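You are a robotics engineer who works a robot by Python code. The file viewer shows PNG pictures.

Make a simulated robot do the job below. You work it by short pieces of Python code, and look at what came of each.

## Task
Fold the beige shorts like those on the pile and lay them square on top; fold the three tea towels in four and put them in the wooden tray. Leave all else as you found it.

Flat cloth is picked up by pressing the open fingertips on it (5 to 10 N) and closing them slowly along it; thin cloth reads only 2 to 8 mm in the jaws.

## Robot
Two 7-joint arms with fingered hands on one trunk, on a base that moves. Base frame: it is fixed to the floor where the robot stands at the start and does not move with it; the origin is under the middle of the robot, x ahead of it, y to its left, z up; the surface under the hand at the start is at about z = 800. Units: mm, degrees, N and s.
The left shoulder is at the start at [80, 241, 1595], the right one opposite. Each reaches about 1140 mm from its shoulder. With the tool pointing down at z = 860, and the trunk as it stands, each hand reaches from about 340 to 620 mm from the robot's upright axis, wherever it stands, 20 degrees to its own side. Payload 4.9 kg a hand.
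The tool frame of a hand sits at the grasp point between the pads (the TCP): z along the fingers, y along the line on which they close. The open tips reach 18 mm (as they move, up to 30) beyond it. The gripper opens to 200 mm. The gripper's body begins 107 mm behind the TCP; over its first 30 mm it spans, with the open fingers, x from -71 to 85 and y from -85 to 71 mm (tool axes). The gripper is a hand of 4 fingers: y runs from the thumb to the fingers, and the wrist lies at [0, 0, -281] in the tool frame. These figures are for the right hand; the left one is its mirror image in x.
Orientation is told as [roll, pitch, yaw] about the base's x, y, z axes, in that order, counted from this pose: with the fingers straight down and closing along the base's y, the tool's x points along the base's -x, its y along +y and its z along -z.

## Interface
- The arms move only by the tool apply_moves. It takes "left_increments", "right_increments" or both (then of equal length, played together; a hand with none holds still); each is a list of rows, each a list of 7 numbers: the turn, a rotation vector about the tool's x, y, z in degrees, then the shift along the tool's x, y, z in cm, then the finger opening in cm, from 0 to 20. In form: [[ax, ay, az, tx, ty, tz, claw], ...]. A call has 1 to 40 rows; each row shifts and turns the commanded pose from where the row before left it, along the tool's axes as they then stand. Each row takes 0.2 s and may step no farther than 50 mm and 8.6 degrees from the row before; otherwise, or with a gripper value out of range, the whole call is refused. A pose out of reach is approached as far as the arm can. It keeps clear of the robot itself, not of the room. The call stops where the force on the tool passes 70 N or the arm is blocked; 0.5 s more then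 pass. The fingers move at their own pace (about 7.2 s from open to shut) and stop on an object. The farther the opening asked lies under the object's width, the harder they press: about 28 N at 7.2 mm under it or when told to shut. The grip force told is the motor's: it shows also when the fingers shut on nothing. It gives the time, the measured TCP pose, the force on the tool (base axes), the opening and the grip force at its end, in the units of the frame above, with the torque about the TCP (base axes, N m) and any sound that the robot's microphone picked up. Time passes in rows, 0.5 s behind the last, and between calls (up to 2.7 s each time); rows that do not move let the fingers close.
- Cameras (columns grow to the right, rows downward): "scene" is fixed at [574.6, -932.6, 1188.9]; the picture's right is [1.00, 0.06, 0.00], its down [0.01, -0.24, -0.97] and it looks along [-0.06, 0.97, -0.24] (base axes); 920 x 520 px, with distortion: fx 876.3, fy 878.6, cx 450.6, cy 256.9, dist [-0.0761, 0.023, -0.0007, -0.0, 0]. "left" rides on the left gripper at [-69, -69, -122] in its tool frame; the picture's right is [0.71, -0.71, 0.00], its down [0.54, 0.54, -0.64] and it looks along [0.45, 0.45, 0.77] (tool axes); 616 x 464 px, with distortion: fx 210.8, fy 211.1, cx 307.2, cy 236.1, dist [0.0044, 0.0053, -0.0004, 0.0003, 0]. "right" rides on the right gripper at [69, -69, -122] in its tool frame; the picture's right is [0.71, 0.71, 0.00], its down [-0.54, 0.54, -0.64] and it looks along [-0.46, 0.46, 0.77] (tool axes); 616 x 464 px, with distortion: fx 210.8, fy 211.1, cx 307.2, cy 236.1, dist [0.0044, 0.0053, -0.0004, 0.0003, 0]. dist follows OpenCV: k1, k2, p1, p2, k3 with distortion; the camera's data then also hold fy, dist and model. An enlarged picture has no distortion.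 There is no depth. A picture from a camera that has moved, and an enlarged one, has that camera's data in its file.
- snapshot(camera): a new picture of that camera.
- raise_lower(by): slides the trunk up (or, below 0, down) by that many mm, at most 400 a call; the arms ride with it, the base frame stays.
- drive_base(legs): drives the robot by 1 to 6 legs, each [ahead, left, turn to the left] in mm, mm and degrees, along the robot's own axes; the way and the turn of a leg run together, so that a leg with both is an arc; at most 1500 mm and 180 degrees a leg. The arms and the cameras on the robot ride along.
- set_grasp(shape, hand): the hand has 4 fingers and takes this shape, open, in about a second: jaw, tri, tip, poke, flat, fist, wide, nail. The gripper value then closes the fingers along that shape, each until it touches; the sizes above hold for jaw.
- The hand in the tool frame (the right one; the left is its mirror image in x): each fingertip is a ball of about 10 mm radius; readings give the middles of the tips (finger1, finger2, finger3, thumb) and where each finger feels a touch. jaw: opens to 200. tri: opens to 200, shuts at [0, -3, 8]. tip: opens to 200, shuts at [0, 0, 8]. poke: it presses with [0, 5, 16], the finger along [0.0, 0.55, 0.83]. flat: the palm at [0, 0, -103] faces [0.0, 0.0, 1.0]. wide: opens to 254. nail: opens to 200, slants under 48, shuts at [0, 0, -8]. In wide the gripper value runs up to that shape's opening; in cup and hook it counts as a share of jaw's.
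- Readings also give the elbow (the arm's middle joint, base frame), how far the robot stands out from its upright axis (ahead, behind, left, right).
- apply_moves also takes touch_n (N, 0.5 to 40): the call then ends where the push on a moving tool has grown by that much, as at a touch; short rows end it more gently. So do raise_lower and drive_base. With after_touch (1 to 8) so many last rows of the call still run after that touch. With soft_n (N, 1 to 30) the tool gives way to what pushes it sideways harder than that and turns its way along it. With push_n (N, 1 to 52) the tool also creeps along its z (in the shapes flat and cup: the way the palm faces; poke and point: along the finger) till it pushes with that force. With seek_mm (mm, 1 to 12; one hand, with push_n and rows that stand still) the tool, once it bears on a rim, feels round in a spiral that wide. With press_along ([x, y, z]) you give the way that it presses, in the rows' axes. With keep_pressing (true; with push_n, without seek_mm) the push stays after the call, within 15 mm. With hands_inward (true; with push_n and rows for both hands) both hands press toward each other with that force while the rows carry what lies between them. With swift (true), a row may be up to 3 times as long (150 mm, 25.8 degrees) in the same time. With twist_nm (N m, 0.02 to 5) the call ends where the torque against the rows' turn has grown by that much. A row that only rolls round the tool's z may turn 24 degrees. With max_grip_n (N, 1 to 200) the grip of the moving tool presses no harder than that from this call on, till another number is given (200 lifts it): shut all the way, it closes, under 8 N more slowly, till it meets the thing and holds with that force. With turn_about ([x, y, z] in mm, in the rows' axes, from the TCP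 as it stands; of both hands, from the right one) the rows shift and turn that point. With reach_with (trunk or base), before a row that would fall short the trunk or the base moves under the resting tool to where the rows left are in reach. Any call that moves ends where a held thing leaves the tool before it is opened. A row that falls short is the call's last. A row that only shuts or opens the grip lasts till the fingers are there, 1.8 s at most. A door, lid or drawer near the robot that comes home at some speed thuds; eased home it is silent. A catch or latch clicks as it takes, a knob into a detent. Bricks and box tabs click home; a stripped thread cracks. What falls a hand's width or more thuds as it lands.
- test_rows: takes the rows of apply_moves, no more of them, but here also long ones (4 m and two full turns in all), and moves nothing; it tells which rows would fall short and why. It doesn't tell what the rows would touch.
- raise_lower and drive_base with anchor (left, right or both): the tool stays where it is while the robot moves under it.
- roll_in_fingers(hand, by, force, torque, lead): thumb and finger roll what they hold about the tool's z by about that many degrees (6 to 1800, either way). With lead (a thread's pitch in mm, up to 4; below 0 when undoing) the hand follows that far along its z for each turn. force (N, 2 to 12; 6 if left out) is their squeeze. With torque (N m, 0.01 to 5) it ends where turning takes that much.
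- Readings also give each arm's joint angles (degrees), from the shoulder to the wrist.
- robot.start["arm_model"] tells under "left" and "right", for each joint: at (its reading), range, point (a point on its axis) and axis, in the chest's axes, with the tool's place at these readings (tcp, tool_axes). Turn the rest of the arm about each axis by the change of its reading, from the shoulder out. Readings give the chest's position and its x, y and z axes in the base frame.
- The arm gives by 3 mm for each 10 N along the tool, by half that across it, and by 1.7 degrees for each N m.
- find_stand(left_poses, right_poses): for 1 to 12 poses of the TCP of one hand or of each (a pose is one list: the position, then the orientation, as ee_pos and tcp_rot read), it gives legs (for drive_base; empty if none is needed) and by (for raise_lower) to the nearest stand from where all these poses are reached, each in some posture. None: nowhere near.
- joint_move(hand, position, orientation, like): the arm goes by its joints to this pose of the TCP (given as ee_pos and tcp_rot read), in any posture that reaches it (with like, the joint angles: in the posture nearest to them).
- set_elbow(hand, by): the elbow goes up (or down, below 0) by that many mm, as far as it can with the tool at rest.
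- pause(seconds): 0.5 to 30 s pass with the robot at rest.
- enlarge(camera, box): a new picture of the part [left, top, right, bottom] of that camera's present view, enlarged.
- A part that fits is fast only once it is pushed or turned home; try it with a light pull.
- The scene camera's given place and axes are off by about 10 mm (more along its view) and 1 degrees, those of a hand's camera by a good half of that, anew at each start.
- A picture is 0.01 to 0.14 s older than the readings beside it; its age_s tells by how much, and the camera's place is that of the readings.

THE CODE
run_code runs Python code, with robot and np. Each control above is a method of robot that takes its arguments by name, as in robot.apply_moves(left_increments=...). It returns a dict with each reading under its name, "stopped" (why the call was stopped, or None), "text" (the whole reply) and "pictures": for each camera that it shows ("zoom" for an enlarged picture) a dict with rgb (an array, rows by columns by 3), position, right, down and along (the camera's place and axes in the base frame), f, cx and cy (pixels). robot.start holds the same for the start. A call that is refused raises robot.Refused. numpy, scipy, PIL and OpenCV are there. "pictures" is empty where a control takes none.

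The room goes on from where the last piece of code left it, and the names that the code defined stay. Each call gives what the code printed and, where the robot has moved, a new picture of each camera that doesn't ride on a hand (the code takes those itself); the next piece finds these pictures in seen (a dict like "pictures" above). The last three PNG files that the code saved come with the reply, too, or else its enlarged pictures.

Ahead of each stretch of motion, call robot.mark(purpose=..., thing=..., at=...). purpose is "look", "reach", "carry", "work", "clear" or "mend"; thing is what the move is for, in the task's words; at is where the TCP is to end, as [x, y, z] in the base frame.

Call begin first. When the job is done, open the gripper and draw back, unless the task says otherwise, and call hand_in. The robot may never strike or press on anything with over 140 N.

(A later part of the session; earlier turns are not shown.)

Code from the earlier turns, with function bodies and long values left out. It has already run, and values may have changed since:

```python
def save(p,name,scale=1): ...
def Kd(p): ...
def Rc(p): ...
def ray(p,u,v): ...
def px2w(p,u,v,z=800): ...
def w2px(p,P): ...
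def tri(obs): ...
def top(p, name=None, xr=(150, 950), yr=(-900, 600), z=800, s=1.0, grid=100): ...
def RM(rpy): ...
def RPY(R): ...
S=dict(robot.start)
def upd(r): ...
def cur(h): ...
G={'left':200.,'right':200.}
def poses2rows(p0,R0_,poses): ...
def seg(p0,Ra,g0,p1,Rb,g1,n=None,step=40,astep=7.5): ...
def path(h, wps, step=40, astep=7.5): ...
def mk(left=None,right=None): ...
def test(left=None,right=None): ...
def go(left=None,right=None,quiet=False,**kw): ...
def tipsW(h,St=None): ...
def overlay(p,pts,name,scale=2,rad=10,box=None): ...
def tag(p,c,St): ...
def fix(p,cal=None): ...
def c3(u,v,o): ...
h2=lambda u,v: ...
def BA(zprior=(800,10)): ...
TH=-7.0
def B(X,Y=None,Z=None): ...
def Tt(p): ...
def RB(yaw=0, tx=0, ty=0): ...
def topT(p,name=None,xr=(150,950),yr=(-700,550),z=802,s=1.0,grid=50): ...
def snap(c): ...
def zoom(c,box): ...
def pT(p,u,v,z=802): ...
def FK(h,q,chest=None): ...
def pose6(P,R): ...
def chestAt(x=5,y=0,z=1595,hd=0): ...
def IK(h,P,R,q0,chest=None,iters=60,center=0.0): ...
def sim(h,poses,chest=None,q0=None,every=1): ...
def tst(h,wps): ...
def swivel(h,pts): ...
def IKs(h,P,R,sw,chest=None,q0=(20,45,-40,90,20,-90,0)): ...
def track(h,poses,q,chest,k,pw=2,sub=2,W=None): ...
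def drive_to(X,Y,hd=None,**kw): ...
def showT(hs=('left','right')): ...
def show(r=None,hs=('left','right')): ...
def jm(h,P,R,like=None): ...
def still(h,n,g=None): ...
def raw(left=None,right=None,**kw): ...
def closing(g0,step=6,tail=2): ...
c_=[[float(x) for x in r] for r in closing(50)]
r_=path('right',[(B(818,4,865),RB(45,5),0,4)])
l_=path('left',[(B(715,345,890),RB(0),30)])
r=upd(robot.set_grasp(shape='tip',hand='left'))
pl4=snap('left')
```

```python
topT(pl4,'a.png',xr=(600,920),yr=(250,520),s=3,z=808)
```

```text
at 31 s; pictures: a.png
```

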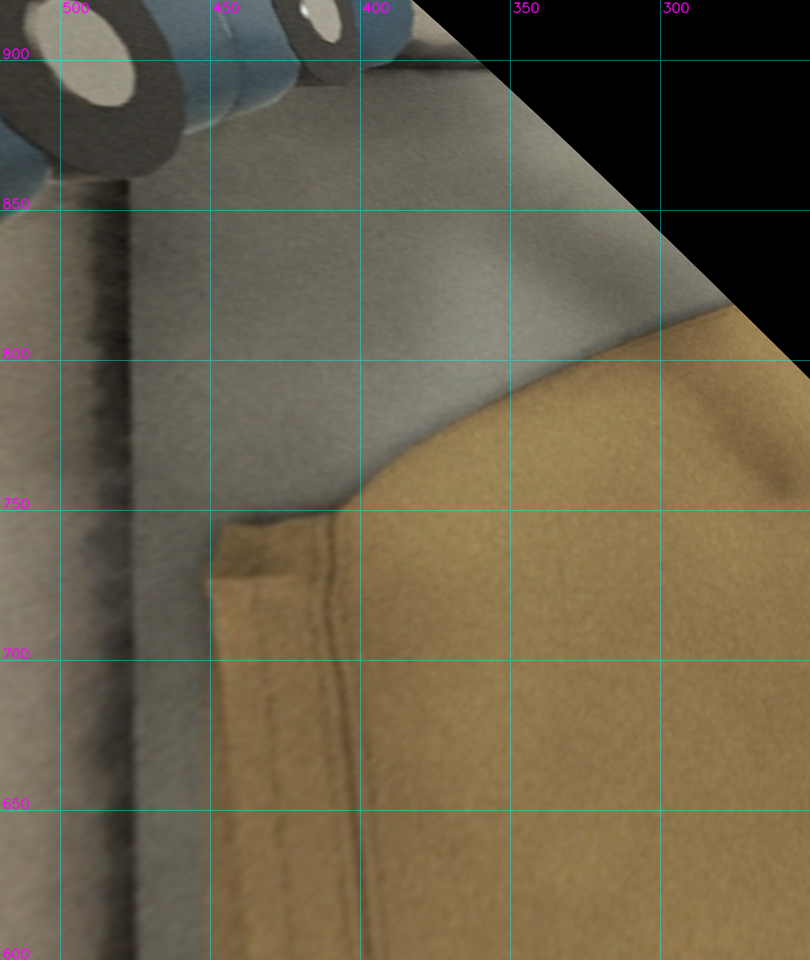

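```python
l_=path('left',[(B(750,385,845),RB(30),80,20),(B(751,387,826),RB(30),80,3)])
go(l_);print(S['left_fingertips'])
def pinch(hs,g0=None,f=8,pre=6,step=6,**kw):
    a={}
    for h in hs:
        g=G[h]; a[h]=still(h,pre)+[[float(x) for x in r] for r in closing(g,step)]
    n=max(len(v) for v in a.values())
    for h in hs: a[h]=[a[h][0]]*(n-len(a[h]))+a[h]
    r=raw(**a,push_n=f,**kw)
    for h in hs: print(h,S[h+'_fingertips'])
    return r
if np.linalg.norm(S['left_contact_force'][:2])<5:
    robot.mark(purpose='work',thing='beige shorts, pinch the waist corner',at=list(B(751,387,818)))
    pinch(['left'])
save(snap('left'),'l.png',1.5);save(zoom('scene',[560,220,800,400]),'z.png')
```

```text
t 36.4 stopped: None baseT [ 92.6 -98.6] 7.0 chest z 1535.8
  left [751.6 387.3 825.2] [-0.2  0.2 29.7] F [-0.9, -1.0, 0.9] w 80.0 gf 0.1 elb [ 356.  252. 1154.] q [ 21.  26. -11.  64.   5. -89. 101.]
[[-143.3, 0.3, -10.8], [0.1, 48.7, 8.4], [142.9, 0.0, -11.5], [0.6, -49.8, 7.7]]
t 38.9 stopped: stopped in row 8 (left hand): the held thing left the tool; the commanded pose is now the measured one baseT [ 92.6 -98.6] 7.0 chest z 1535.9
  left [751.3 386.9 818.7] [-0.3  0.  29.7] F [-0.5, -0.1, 5.8] w 65.1 gf 0.0 elb [ 357.  252. 1154.] q [ 21.  27. -11.  62.   5. -88. 101.]
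left [[-142.1, -0.5, -8.9], [0.2, 37.4, 5.7], [142.9, 0.0, -11.5], [0.1, -40.2, 6.8]]
at 39 s; pictures: scene, l.png, z.png
```

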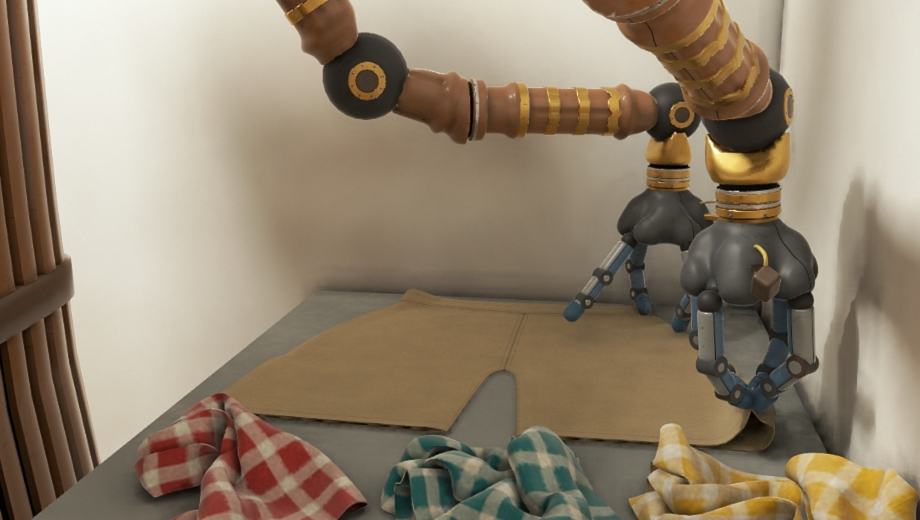

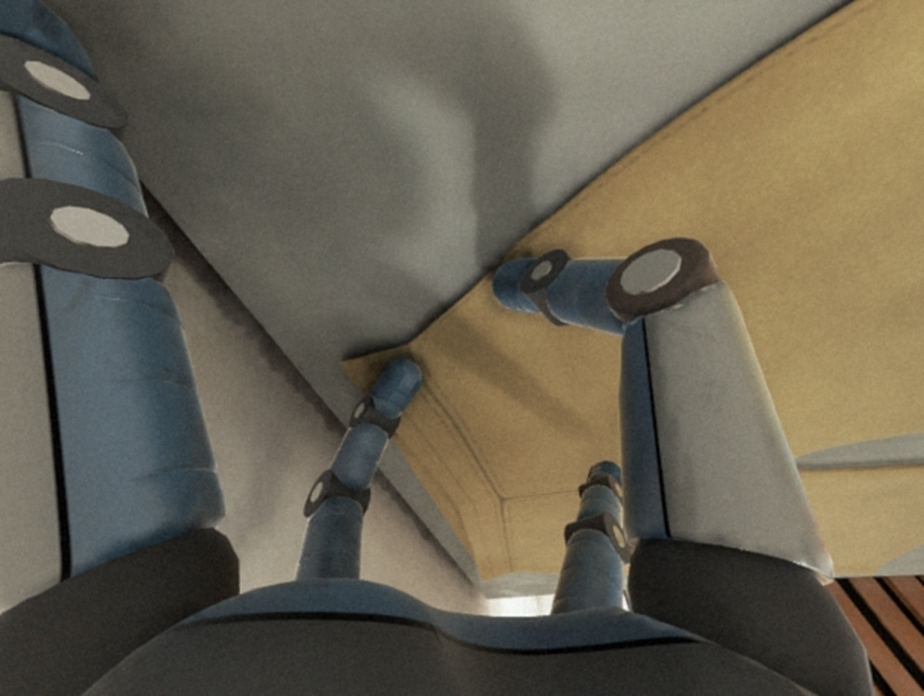

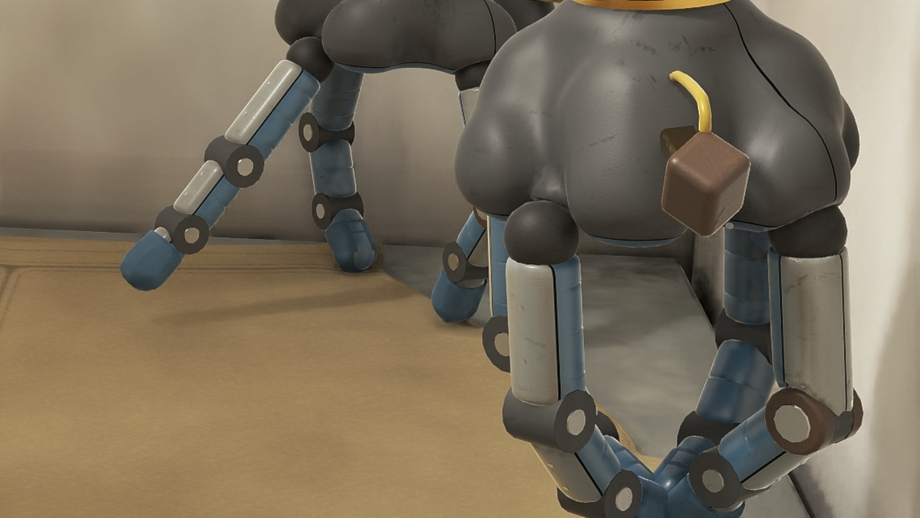

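```python
r=raw(still('left',3,0),push_n=8);print(S['left_fingertips'])
save(snap('left'),'l.png',1.5);save(zoom('scene',[560,220,800,400]),'z.png')
```

```text
t 45.5 stopped: None baseT [ 92.6 -98.6] 7.0 chest z 1535.8
  left [752.1 387.1 820.2] [ 0.2  0.  29.8] F [-1.3, -1.0, 7.5] w 69.1 gf 0.0 elb [ 358.  252. 1155.] q [ 21.  27. -11.  62.   5. -88. 102.]
[[-143.8, 0.0, -11.2], [-0.3, 43.7, 7.6], [140.0, 0.1, -7.8], [-0.1, -42.6, 7.7]]
at 46 s; pictures: scene, l.png, z.png
```

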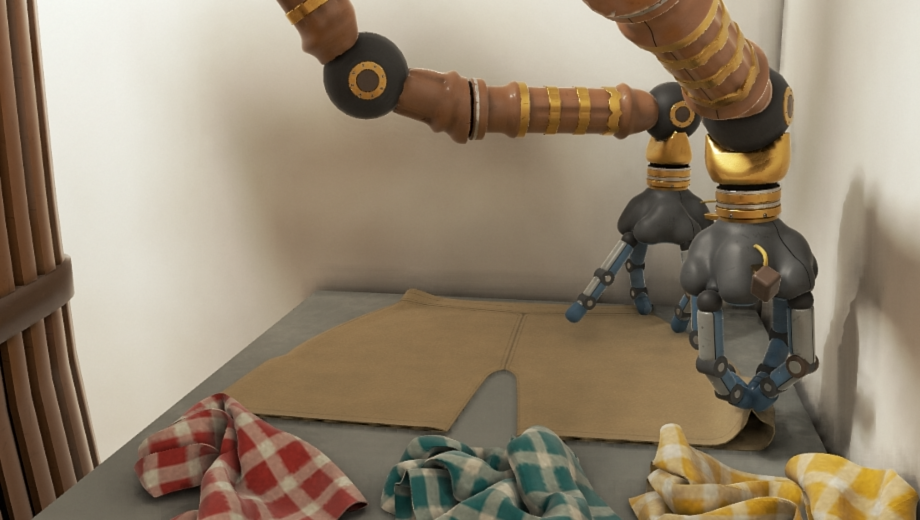

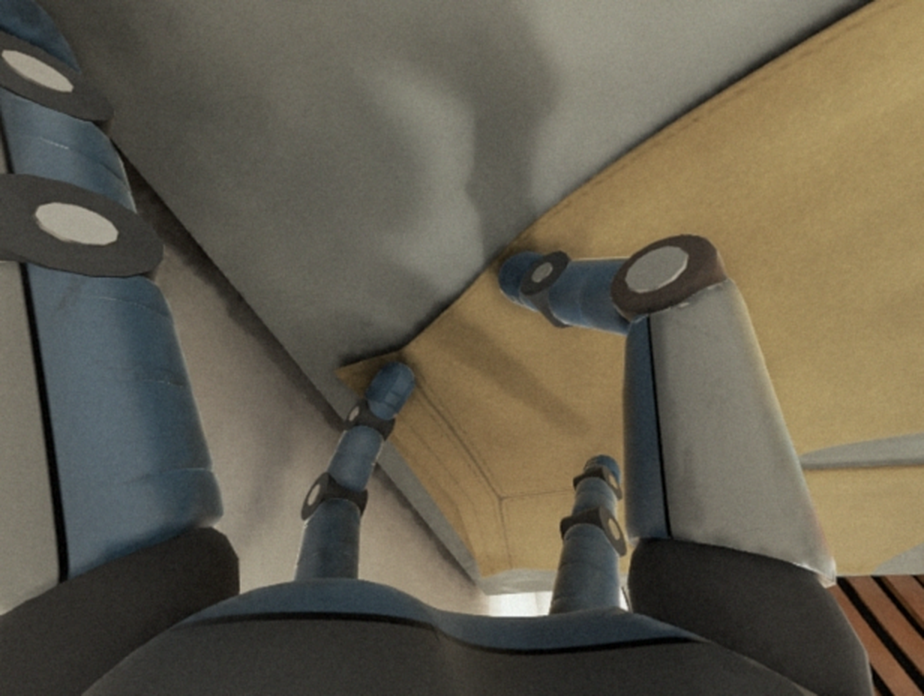

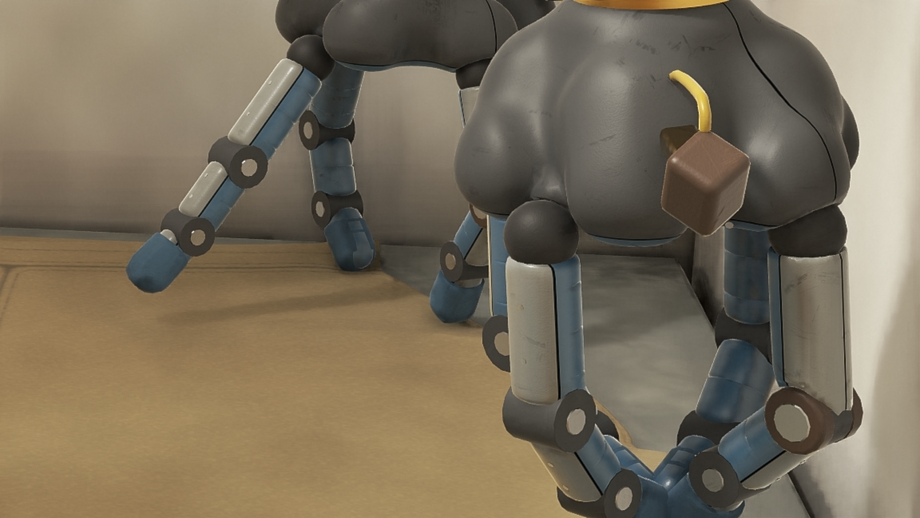

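```python
print(r['text']);print([k for k in r.keys()])
```

```text
time: 45.5
left_ee_pos: [793.7, 292.6, 820.2]
left_tcp_rot: [0.2, 0.0, 22.8]
left_contact_force: [-1.3, -1.0, 7.5]
left_mean force: [-1.21, -1.08, 8.29]
left_wrist_torque: [0.42, 0.17, 0.08]
left_grip_width: 69.1
left_gripper_force: 0.0
left_shape: tip
left_fingertips: [[-143.8, 0.0, -11.2], [-0.3, 43.7, 7.6], [140.0, 0.1, -7.8], [-0.1, -42.6, 7.7]]
left_joint angles: [20.8, 26.8, -10.8, 62.3, 4.7, -88.5, 101.5]
left_elbow: [386.0, 207.0, 1155.0]
right_ee_pos: [813.8, -96.7, 853.4]
right_tcp_rot: [-3.1, -3.0, 37.8]
right_contact_force: [-0.1, 0.1, 1.2]
right_mean force: [-0.09, 0.01, 1.24]
right_wrist_torque: [0.09, -0.11, -0.08]
right_grip_width: 25.2
right_gripper_force: 27.9
right_shape: jaw
right_fingertips: [[7.8, -1.5, 0.3], [-0.3, 9.0, 0.5], [-8.0, -0.7, 1.0], [-0.6, -11.8, 2.2]]
right_joint angles: [10.7, 61.7, -102.6, 60.1, 65.3, -64.3, -68.9]
right_elbow: [552.0, -385.0, 1316.0]
left joints allow a turn about the tool's z of: [300.0, -80.0]
trunk travel left (down, up): [-554.0, 286.0]
robot x, y, heading: [79.9, -109.2, 0.0]
stands out: [860.0, 300.0, 490.0, 360.0]
chest position: [88.4, -111.4, 1535.8]
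chest axes: [[1.0, 0.0016, -0.0044], [-0.0016, 1.0, -0.0005], [0.0044, 0.0005, 1.0]]
['stopped', 'text', 'time', 'left_ee_pos', 'left_tcp_rot', 'left_contact_force', 'left_mean force', 'left_wrist_torque', 'left_grip_width', 'left_gripper_force', 'left_shape', 'left_fingertips', 'left_joint angles', 'left_elbow', 'right_ee_pos', 'right_tcp_rot', 'right_contact_force', 'right_mean force', 'right_wrist_torque', 'right_grip_width', 'right_gripper_force', 'right_shape', 'right_fingertips', 'right_joint angles', 'right_elbow', "left joints allow a turn about the tool's z of", 'trunk travel left (down, up)', 'robot x, y, heading', 'stands out', 'chest position', 'chest axes', 'pictures']
at 46 s; pictures: none, as the robot has not moved
```

```python
r=raw(still('left',1,45),push_n=5);print(S['left_fingertips'])
save(snap('left'),'l.png',1.5)
```

```text
t 50.8 stopped: None baseT [ 92.6 -98.6] 7.0 chest z 1535.8
  left [751.9 387.1 820.4] [ 0.1  0.  29.7] F [-0.4, 0.0, 5.2] w 68.5 gf 0.1 elb [ 357.  251. 1155.] q [ 21.  27. -11.  63.   5. -89. 101.]
[[-143.8, 0.0, -11.2], [-0.3, 43.7, 7.6], [140.0, 0.1, -7.8], [-0.1, -42.6, 7.7]]
at 51 s; pictures: scene, l.png
```

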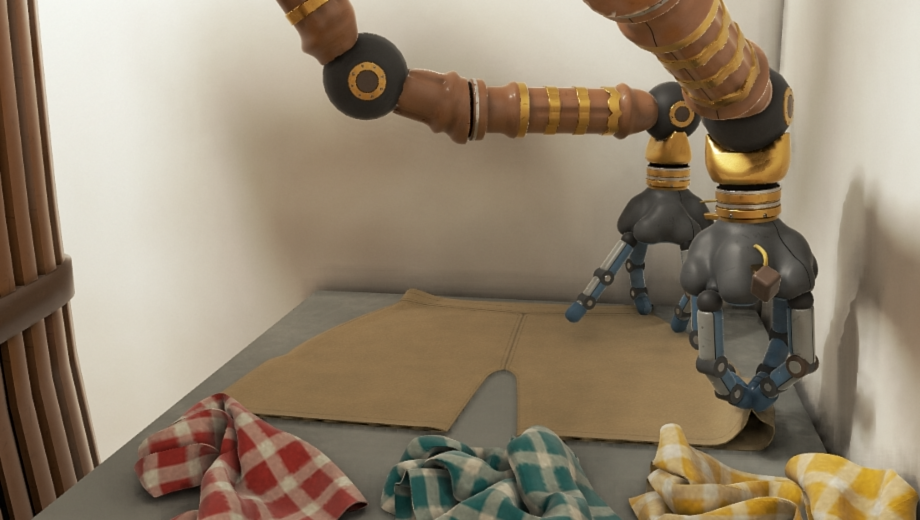

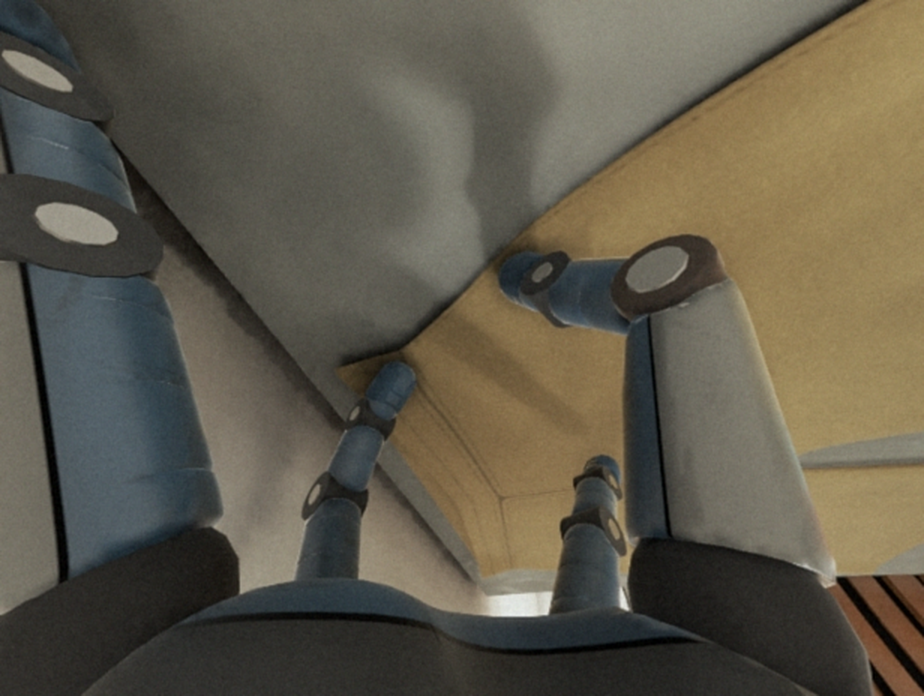

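```python
robot.mark(purpose='mend',thing='beige shorts, pinch the waist corner again',at=list(B(751,387,818)))
l_=path('left',[(B(751,385,826),RB(30),69,1),(B(751,385,826),RB(30),80,2)])
go(l_)
r=raw(still('left',5,80)+still('left',2,0),push_n=7);print(S['left_fingertips'])
save(snap('left'),'l.png',1.5);save(zoom('scene',[560,220,800,400]),'z.png')
```

```text
t 52.1 stopped: None baseT [ 92.6 -98.6] 7.0 chest z 1535.8
  left [750.1 385.  823.4] [-0.2  0.1 29.7] F [0.7, -0.1, -0.7] w 78.1 gf 0.0 elb [ 354.  250. 1153.] q [ 21.  26. -11.  64.   5. -89. 101.]
t 54.2 stopped: stopped in row 6 (right hand): the held thing left the tool; the commanded pose is now the measured one baseT [ 92.6 -98.5] 7.0 chest z 1535.7
  left [751.6 385.8 821.2] [ 0.2  0.1 29.7] F [0.0, -0.6, 1.9] w 54.8 gf 0.1 elb [ 357.  250. 1154.] q [ 21.  26. -11.  63.   4. -89. 102.]
[[-145.5, -0.1, -13.7], [0.0, 38.1, 8.4], [146.5, 0.3, -13.3], [-0.5, -36.3, 7.8]]
at 55 s; pictures: scene, l.png, z.png
```

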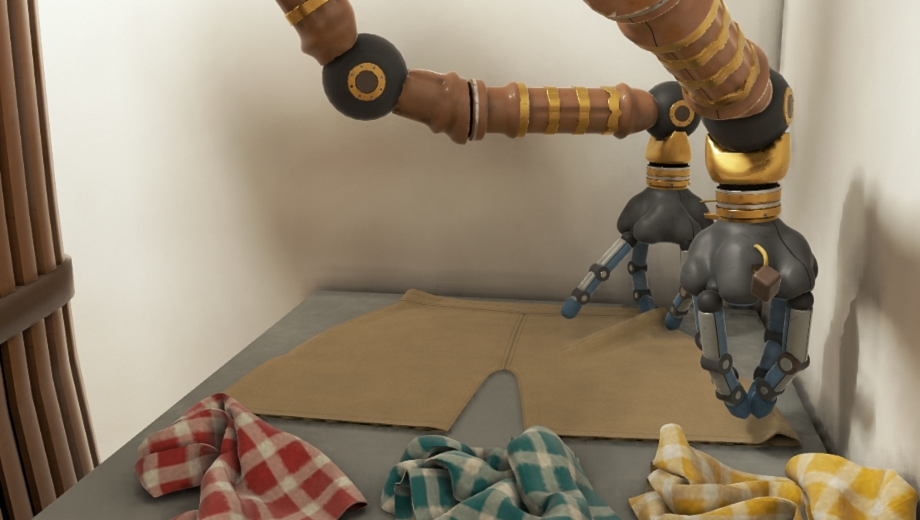

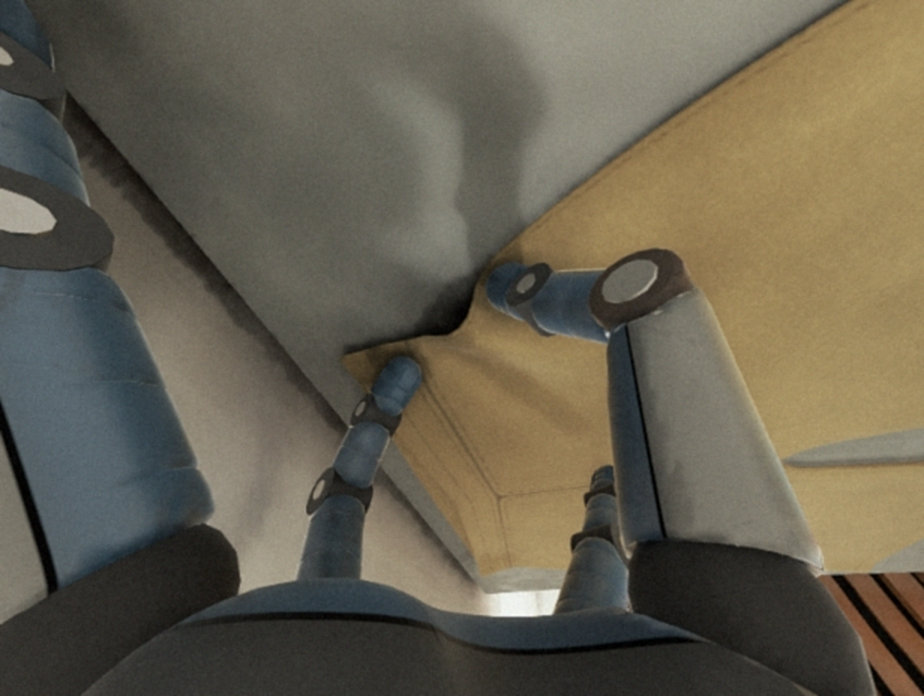

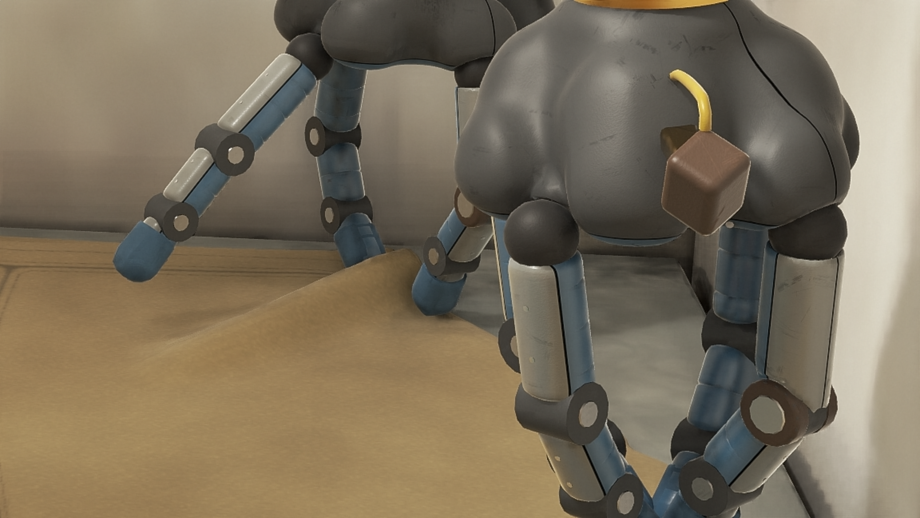

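```python
r=raw(still('left',2,55)+still('left',2,0),push_n=7);print(S['left_fingertips'],S['right_grip_width'])
save(snap('left'),'l.png',1.5);save(zoom('scene',[560,220,800,400]),'z.png');pr5=snap('right');topT(pr5,'b.png',xr=(650,920),yr=(-100,200),s=3,z=805)
```

```text
t 58.8 stopped: None baseT [ 92.5 -98.6] 7.0 chest z 1535.8
  left [751.7 386.6 817.9] [-0.2  0.  29.7] F [-3.1, 0.9, 13.4] w 13.2 gf 27.6 elb [ 358.  252. 1155.] q [ 21.  27. -10.  62.   5. -88. 101.]
[[-114.3, 0.7, 6.1], [0.3, 6.5, 2.2], [118.4, -0.2, 5.2], [-0.4, -12.7, 5.7]] 1.6
at 59 s; pictures: scene, l.png, z.png, b.png
```

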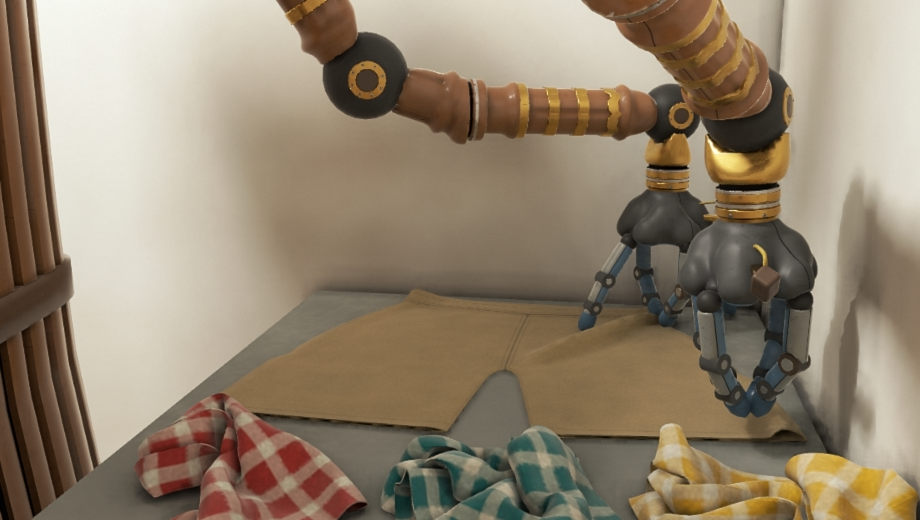

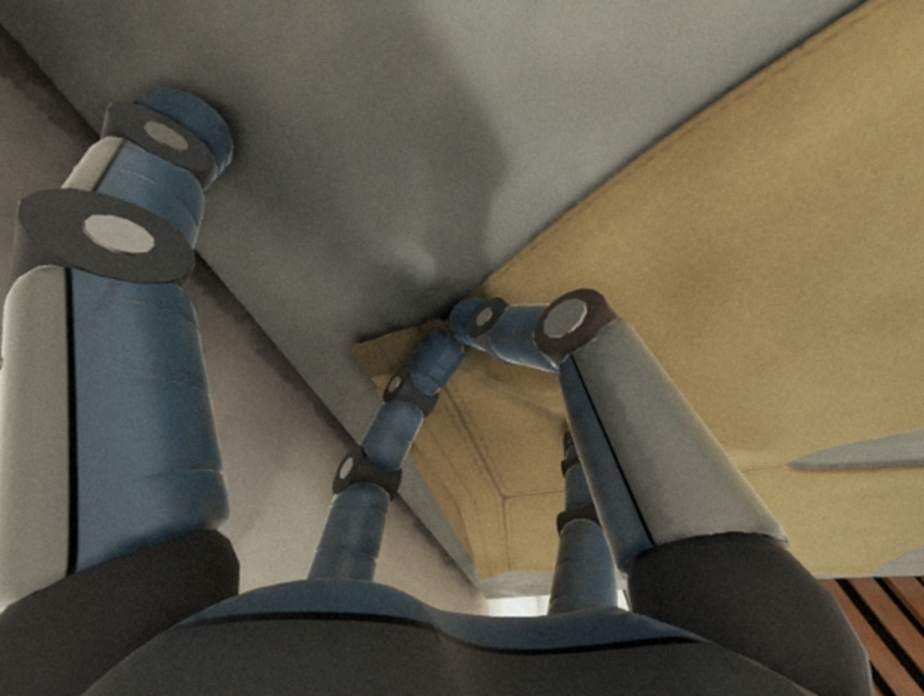

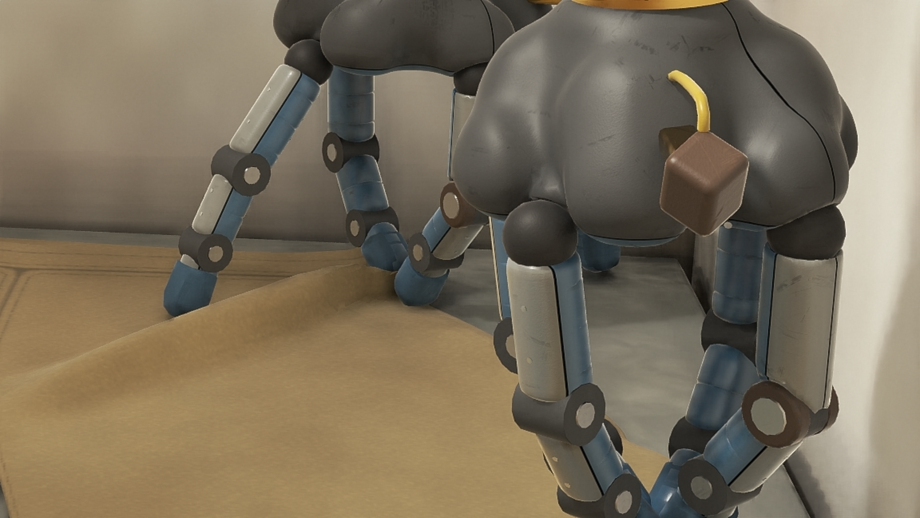

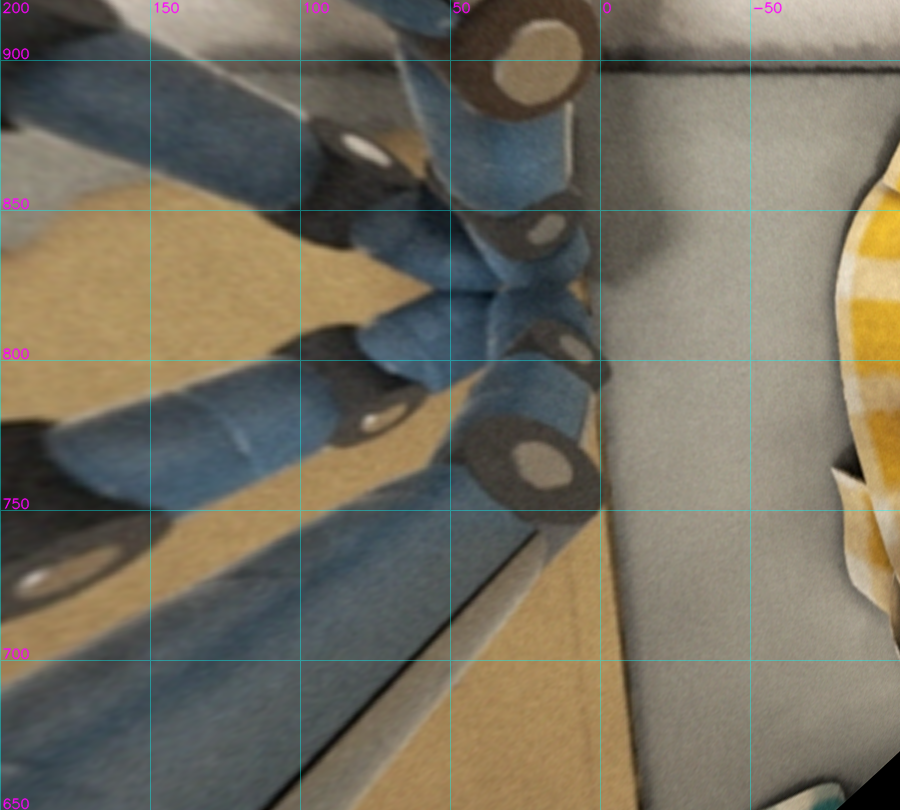

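```python
robot.mark(purpose='mend',thing='beige shorts, draw the hem corner off the wall',at=list(B(778,45,822)))
go(right=path('right',[(B(825,40,826),RB(45,3),0,3)]))
def here(h): return Tt(S[h+'_ee_pos'])
p0=here('right')
r_=path('right',[(None,None,0,4),(B(p0+[-48,0,0]),None,0,6)])
go(right=r_,push_n=5)
go(right=path('right',[(B(760,30,885),RB(80),30)]))
save(zoom('scene',[560,280,860,480]),'z.png');pr5=snap('right');topT(pr5,'b.png',xr=(650,920),yr=(-100,200),s=3,z=805)
```

```text
t 59.9 stopped: None baseT [ 92.6 -98.6] 7.0 chest z 1535.8
  right [825.1  40.3 826.3] [-2.  -2.1 44.7] F [-1.2, -0.2, 1.6] w 1.8 gf 0.0 elb [ 580. -249. 1304.] q [  1.  60. -98.  45.  69. -62. -76.]
t 62.3 stopped: None baseT [ 92.6 -98.6] 7.0 chest z 1535.9
  right [778.   39.4 819.7] [-2.1 -2.3 44.7] F [1.2, 0.9, 4.1] w 5.0 gf 27.9 elb [ 578. -285. 1292.] q [   6.   58. -101.   57.   63.  -64.  -67.]
t 64.3 stopped: None baseT [ 92.6 -98.6] 7.0 chest z 1536.3
  right [759.3  30.1 882.8] [ 0.1  0.1 80.2] F [-1.2, 1.1, 1.0] w 30.4 gf 0.0 elb [ 603. -320. 1331.] q [  11.   64. -104.   69.   69.  -68.  -98.]
at 64 s; pictures: scene, z.png, b.png
```

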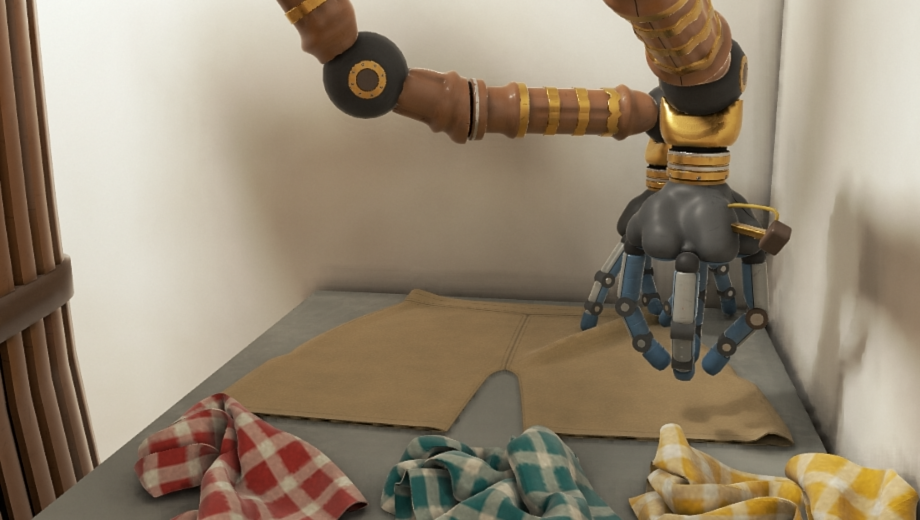

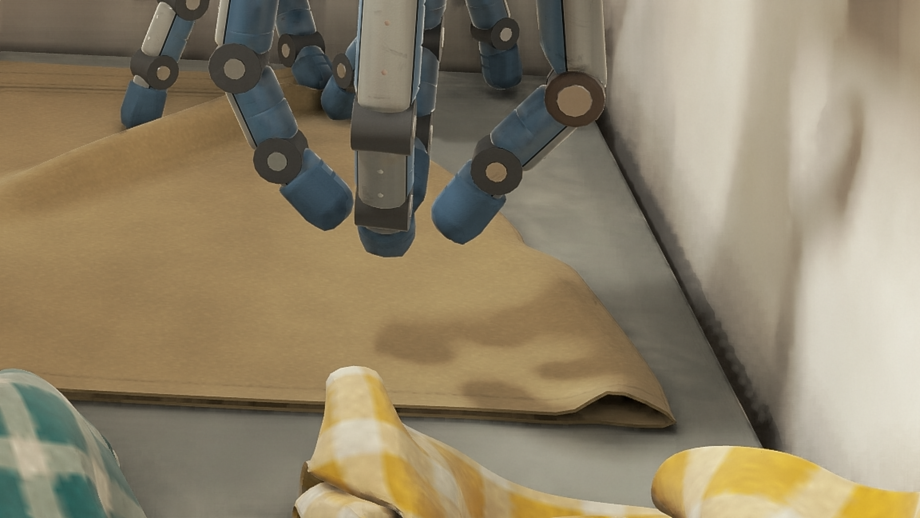

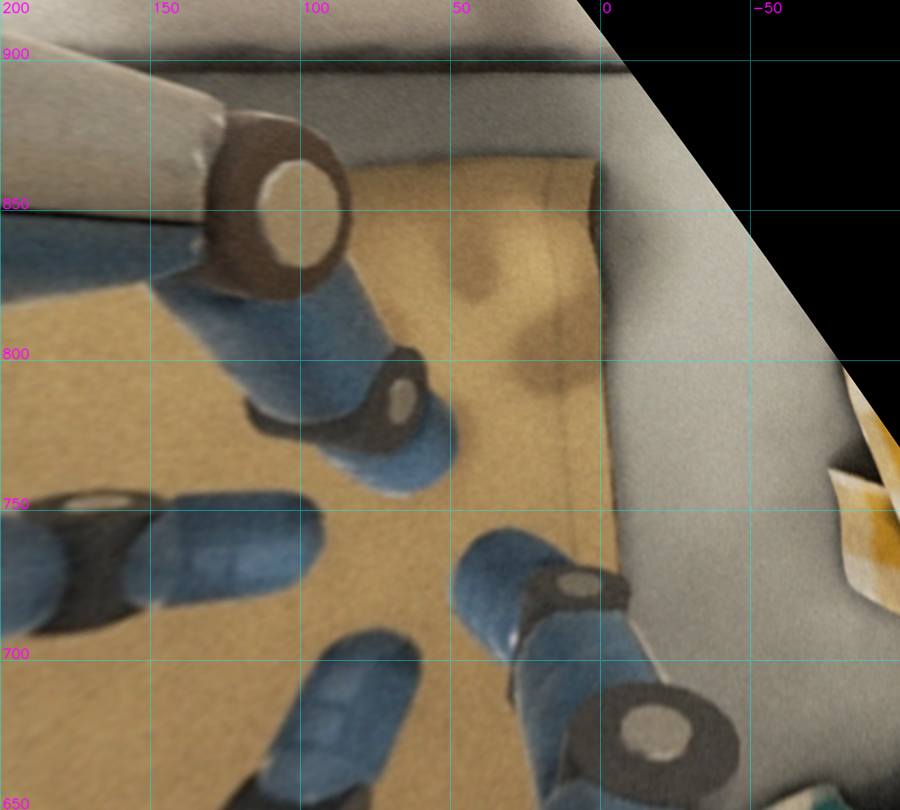

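```python
robot.mark(purpose='reach',thing='beige shorts, far leg near the hem',at=list(B(810,64,821)))
upd(robot.set_grasp(shape='tip',hand='right'));G['right']=200.
r_=path('right',[(B(785,55,860),RB(90,2),64,18),(B(806,64,835),RB(90,2),64,7),(B(809,64,826),RB(90,2),64,2)])
go(right=r_);print(S['right_fingertips'])
save(zoom('scene',[560,280,860,480]),'z.png');save(snap('right'),'r.png',1.5)
```

```text
t 71.2 stopped: None baseT [ 92.6 -98.6] 7.0 chest z 1536.3
  right [809.   64.6 824.8] [-2.1  0.1 90. ] F [-0.9, 0.4, 1.8] w 64.8 gf 0.1 elb [ 576. -227. 1308.] q [  -2.   60. -100.   44.   72.  -62. -120.]
[[145.8, -0.6, -12.9], [0.7, 42.2, 8.1], [-146.0, 0.1, -12.8], [-0.7, -42.9, 7.7]]
at 71 s; pictures: scene, z.png, r.png
```

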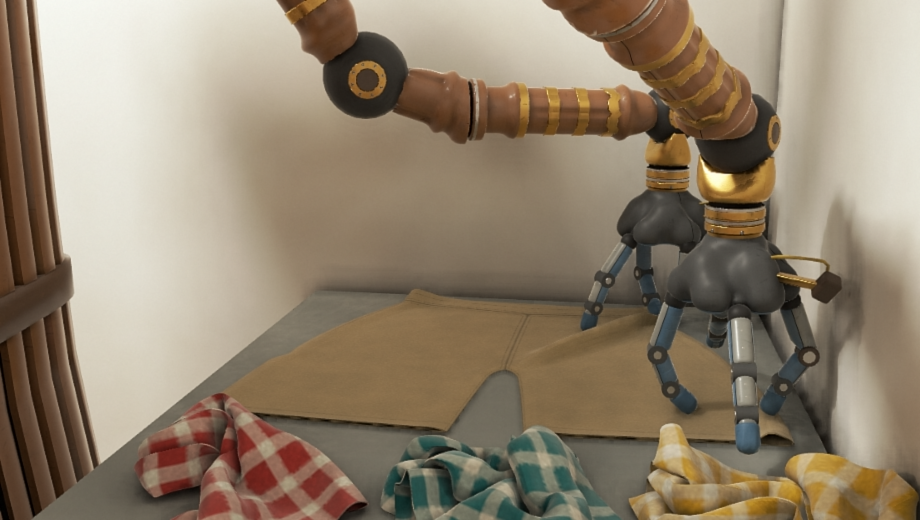

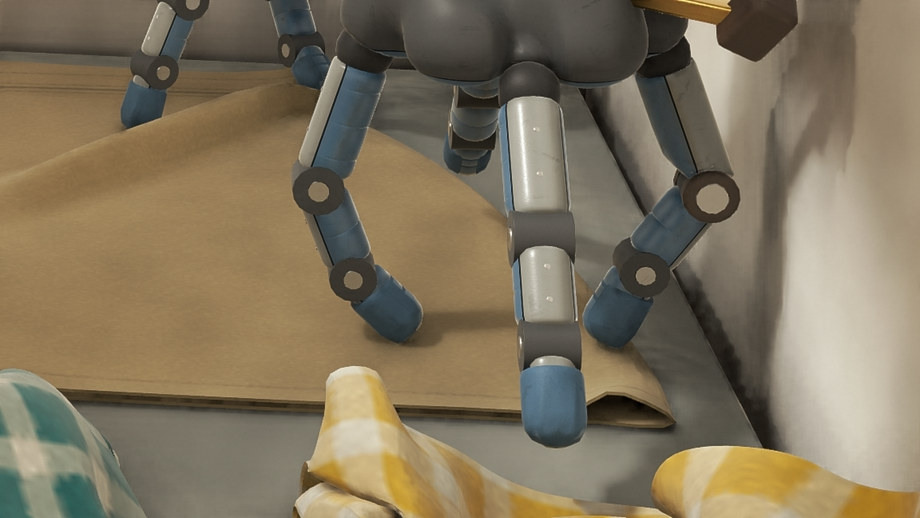

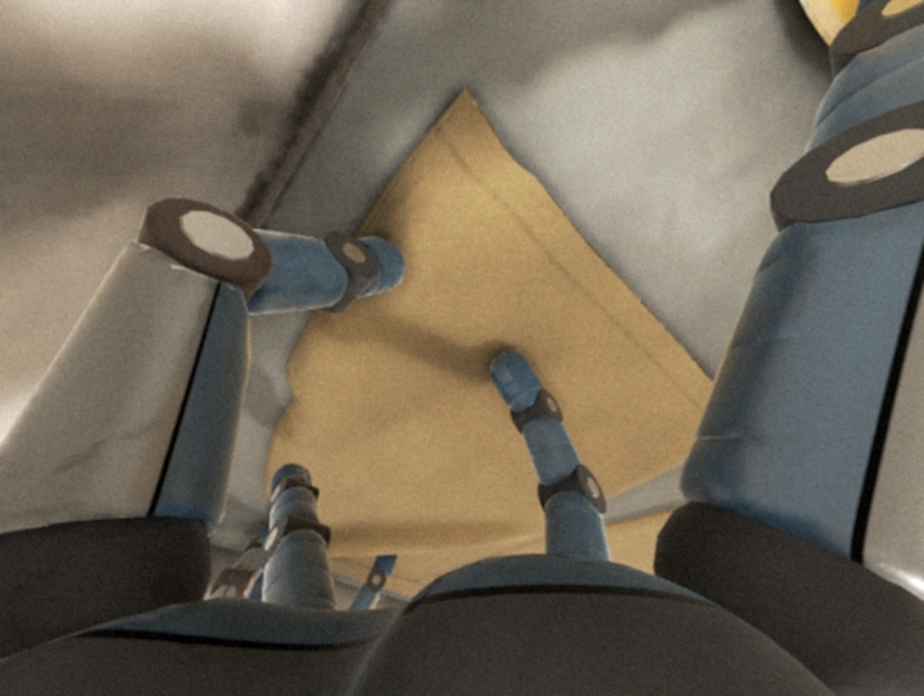

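```python
robot.mark(purpose='work',thing='beige shorts, pinch the far leg near the hem',at=list(B(783,64,818)))
p0=here('right')
r_=path('right',[(None,None,64,5),(B(p0+[-26,0,0]),None,0,11),(None,None,0,3)])
go(right=r_,push_n=7);print(S['right_fingertips'],S['left_grip_width'])
save(zoom('scene',[560,280,860,480]),'z.png');save(snap('right'),'r.png',1.5)
```

```text
t 75.5 stopped: None baseT [ 92.6 -98.6] 7.0 chest z 1536.4
  right [783.8  64.8 819. ] [-2.1  0.1 90. ] F [-1.4, -0.1, 7.3] w 8.5 gf 28.2 elb [ 576. -245. 1301.] q [   0.   59. -101.   50.   69.  -62. -115.]
[[124.8, -0.3, 0.8], [0.0, 11.8, 6.1], [-124.7, 0.2, 2.2], [-0.4, -8.7, 6.4]] 12.9
at 76 s; pictures: scene, z.png, r.png
```

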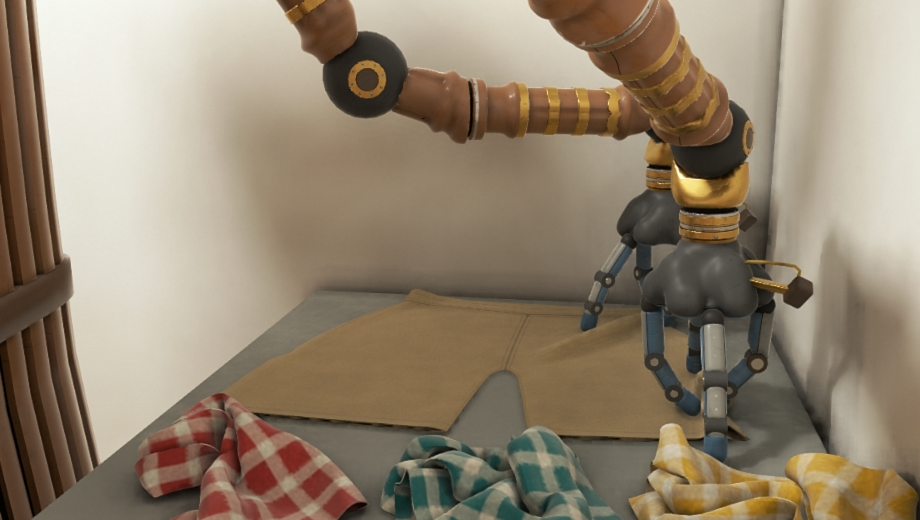

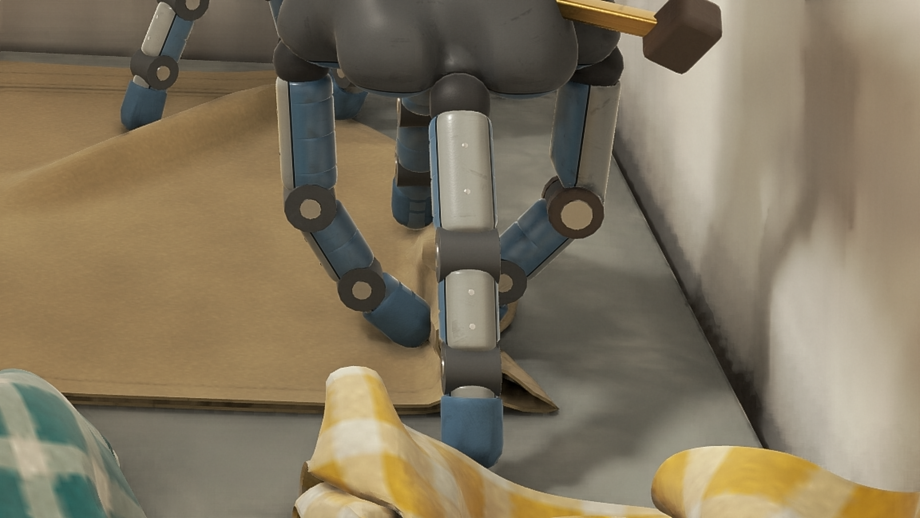

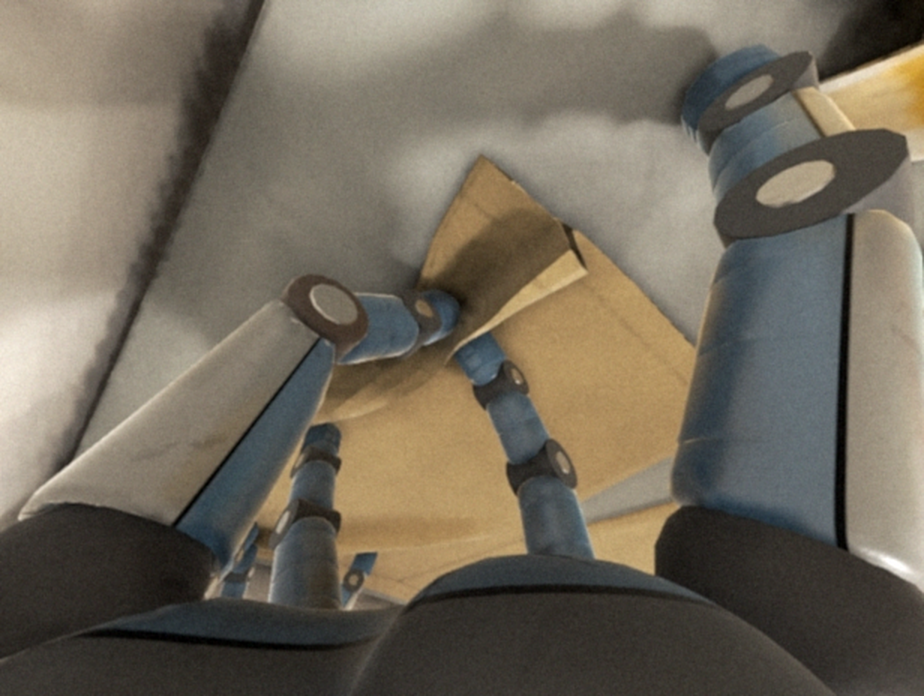

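```python
def chestT(X,Y,z,hd=7): 
    c=B(X,Y,0);return chestAt(c[0],c[1],z,hd+TH)
lA=path('left',[(B(744,386,850),RB(28),0,3),(B(706,384,895),RB(20),0,4),(B(656,382,915),RB(5),0,4)])
rA=path('right',[(B(778,63,852),RB(90,3),0,3),(B(730,62,910),RB(90,8),0,4),(B(662,60,935),RB(90,15),0,4)])
ql=sim('left',lA,every=4);qr=sim('right',rA,every=4)
ch=chestT(-100,-99,1536)
lB=seg(B(456,382,915),RB(5),0,B(415,380,875),RB(-15),0,4)+seg(B(415,380,875),RB(-15),0,B(392,380,828),RB(-30),0,4)
rB=seg(B(462,60,935),RB(90,15),0,B(390,58,890),RB(90,30),0,4)+seg(B(390,58,890),RB(90,30),0,B(352,58,835),RB(90,38),0,4)
sim('left',lB,ch,ql,every=3);sim('right',rB,ch,qr,every=3)
test(lA,rA);
```

```text
left [749. 386. 829.] err 0 0 q [ 21.  27. -10.  63.   5. -89. 101.] elbT [ 359.  254. 1156.]
left [725. 385. 872.] err 0 0 q [ 23.  23. -11.  75.   4. -97.  95.] elbT [ 333.  249. 1141.]
left [681. 383. 905.] err 0 0 q [  26.   18.  -13.   87.    4. -104.   82.] elbT [ 297.  239. 1124.]
left [656. 382. 915.] err 0 0 q [  29.   15.  -14.   92.    4. -107.   74.] elbT [ 277.  233. 1116.]
right [782.  64. 830.] err 0 0 q [   1.   60. -101.   51.   69.  -63. -114.] elbT [ 580. -248. 1306.]
right [754.  62. 881.] err 0 0 q [   8.   63. -105.   69.   63.  -67. -102.] elbT [ 599. -295. 1327.]
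right [696.  61. 922.] err 0 0 q [  12.   66. -109.   88.   53.  -73.  -86.] elbT [ 607. -327. 1342.]
right [662.  60. 935.] err 0 0 q [  13.   66. -111.   96.   48.  -76.  -78.] elbT [ 608. -331. 1342.]
left [446. 382. 905.] err 0 0 q [  30.   14.  -14.   93.    3. -106.   68.] elbT [  68.  228. 1111.]
left [415. 380. 875.] err 0 0 q [  33.    9.  -16.   94.    2. -103.   51.] elbT [  39.  213. 1102.]
left [398. 380. 840.] err 0 0 q [ 34.   7. -16.  92.   2. -99.  39.] elbT [  23.  203. 1097.]
left [392. 380. 828.] err 0 0 q [ 35.   6. -16.  91.   2. -97.  34.] elbT [  18.  200. 1096.]
right [444.  59. 924.] err 0 0 q [  12.   65. -114.   98.   42.  -77.  -72.] elbT [ 403. -327. 1333.]
right [390.  58. 890.] err 0 0 q [   8.   60. -121.  101.   26.  -85.  -59.] elbT [ 382. -299. 1298.]
right [361.  58. 849.] err 0 0 q [   4.   56. -125.   97.   17.  -87.  -52.] elbT [ 357. -274. 1266.]
right [352.  58. 835.] err 0 0 q [   2.   54. -126.   95.   15.  -88.  -50.] elbT [ 347. -265. 1255.]
every row is in reach
left fingertips at the last pose, as now bent (base frame): [[811.0, 294.0, 902.0], [697.0, 304.0, 907.0], [581.0, 302.0, 903.0], [696.0, 285.0, 902.0]]
right fingertips at the last pose, as now bent (base frame): [[651.0, -138.0, 927.0], [655.0, -21.0, 925.0], [679.0, 96.0, 929.0], [674.0, -23.0, 930.0]]
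at 76 s; pictures: scene
```

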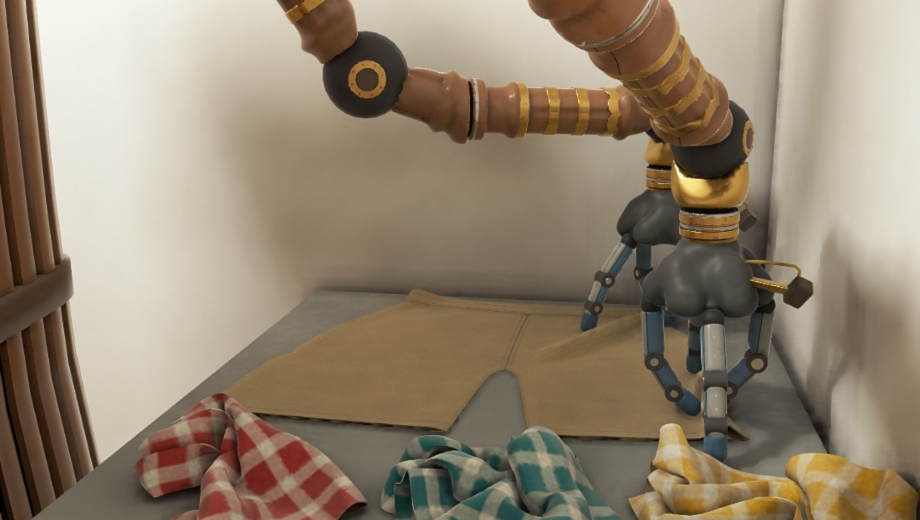

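```python
robot.mark(purpose='work',thing='beige shorts, fold leg on leg',at=list(B(352,58,835)))
lA=path('left',[(B(740,386,855),RB(28,1),0,3),(B(695,384,910),RB(20,8),0,4),(B(636,382,945),RB(5,14),0,4)])
rA=path('right',[(B(775,63,862),RB(90,3),0,3),(B(720,62,935),RB(90,8),0,4),(B(640,60,985),RB(90,15),0,4)])
ql=sim('left',lA,every=11);qr=sim('right',rA,every=11)
go(lA,rA)
save(zoom('scene',[380,120,860,480]),'z.png');save(snap('right'),'r.png',1.5);save(snap('left'),'l.png',1.5)
```

```text
left [748. 386. 830.] err 0 0 q [ 21.  26. -10.  64.   5. -89. 101.] elbT [ 355.  253. 1154.]
left [636. 382. 945.] err 0 0 q [  31.    6.  -10.  107.    8. -100.   69.] elbT [ 217.  197. 1096.]
right [781.  64. 833.] err 0 0 q [   1.   60. -101.   52.   69.  -63. -114.] elbT [ 581. -251. 1307.]
right [640.  60. 985.] err 0 0 q [  14.   69. -109.  103.   50.  -81.  -75.] elbT [ 617. -337. 1364.]
t 78.6 stopped: None baseT [ 92.5 -98.7] 7.0 chest z 1536.1
  left [635.8 380.7 938.9] [ -0.8 -13.8   5.1] F [-0.7, 0.2, -0.5] w 12.2 gf 27.9 elb [ 213.  191. 1095.] q [  30.    5.   -9.  107.    7. -100.   69.]
  right [640.3  59.7 982.6] [-14.9  -0.1  89.9] F [-1.4, 0.8, -0.1] w 8.4 gf 28.3 elb [ 617. -340. 1360.] q [  14.   68. -109.  103.   49.  -82.  -74.]
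at 79 s; pictures: scene, z.png, r.png, l.png
```

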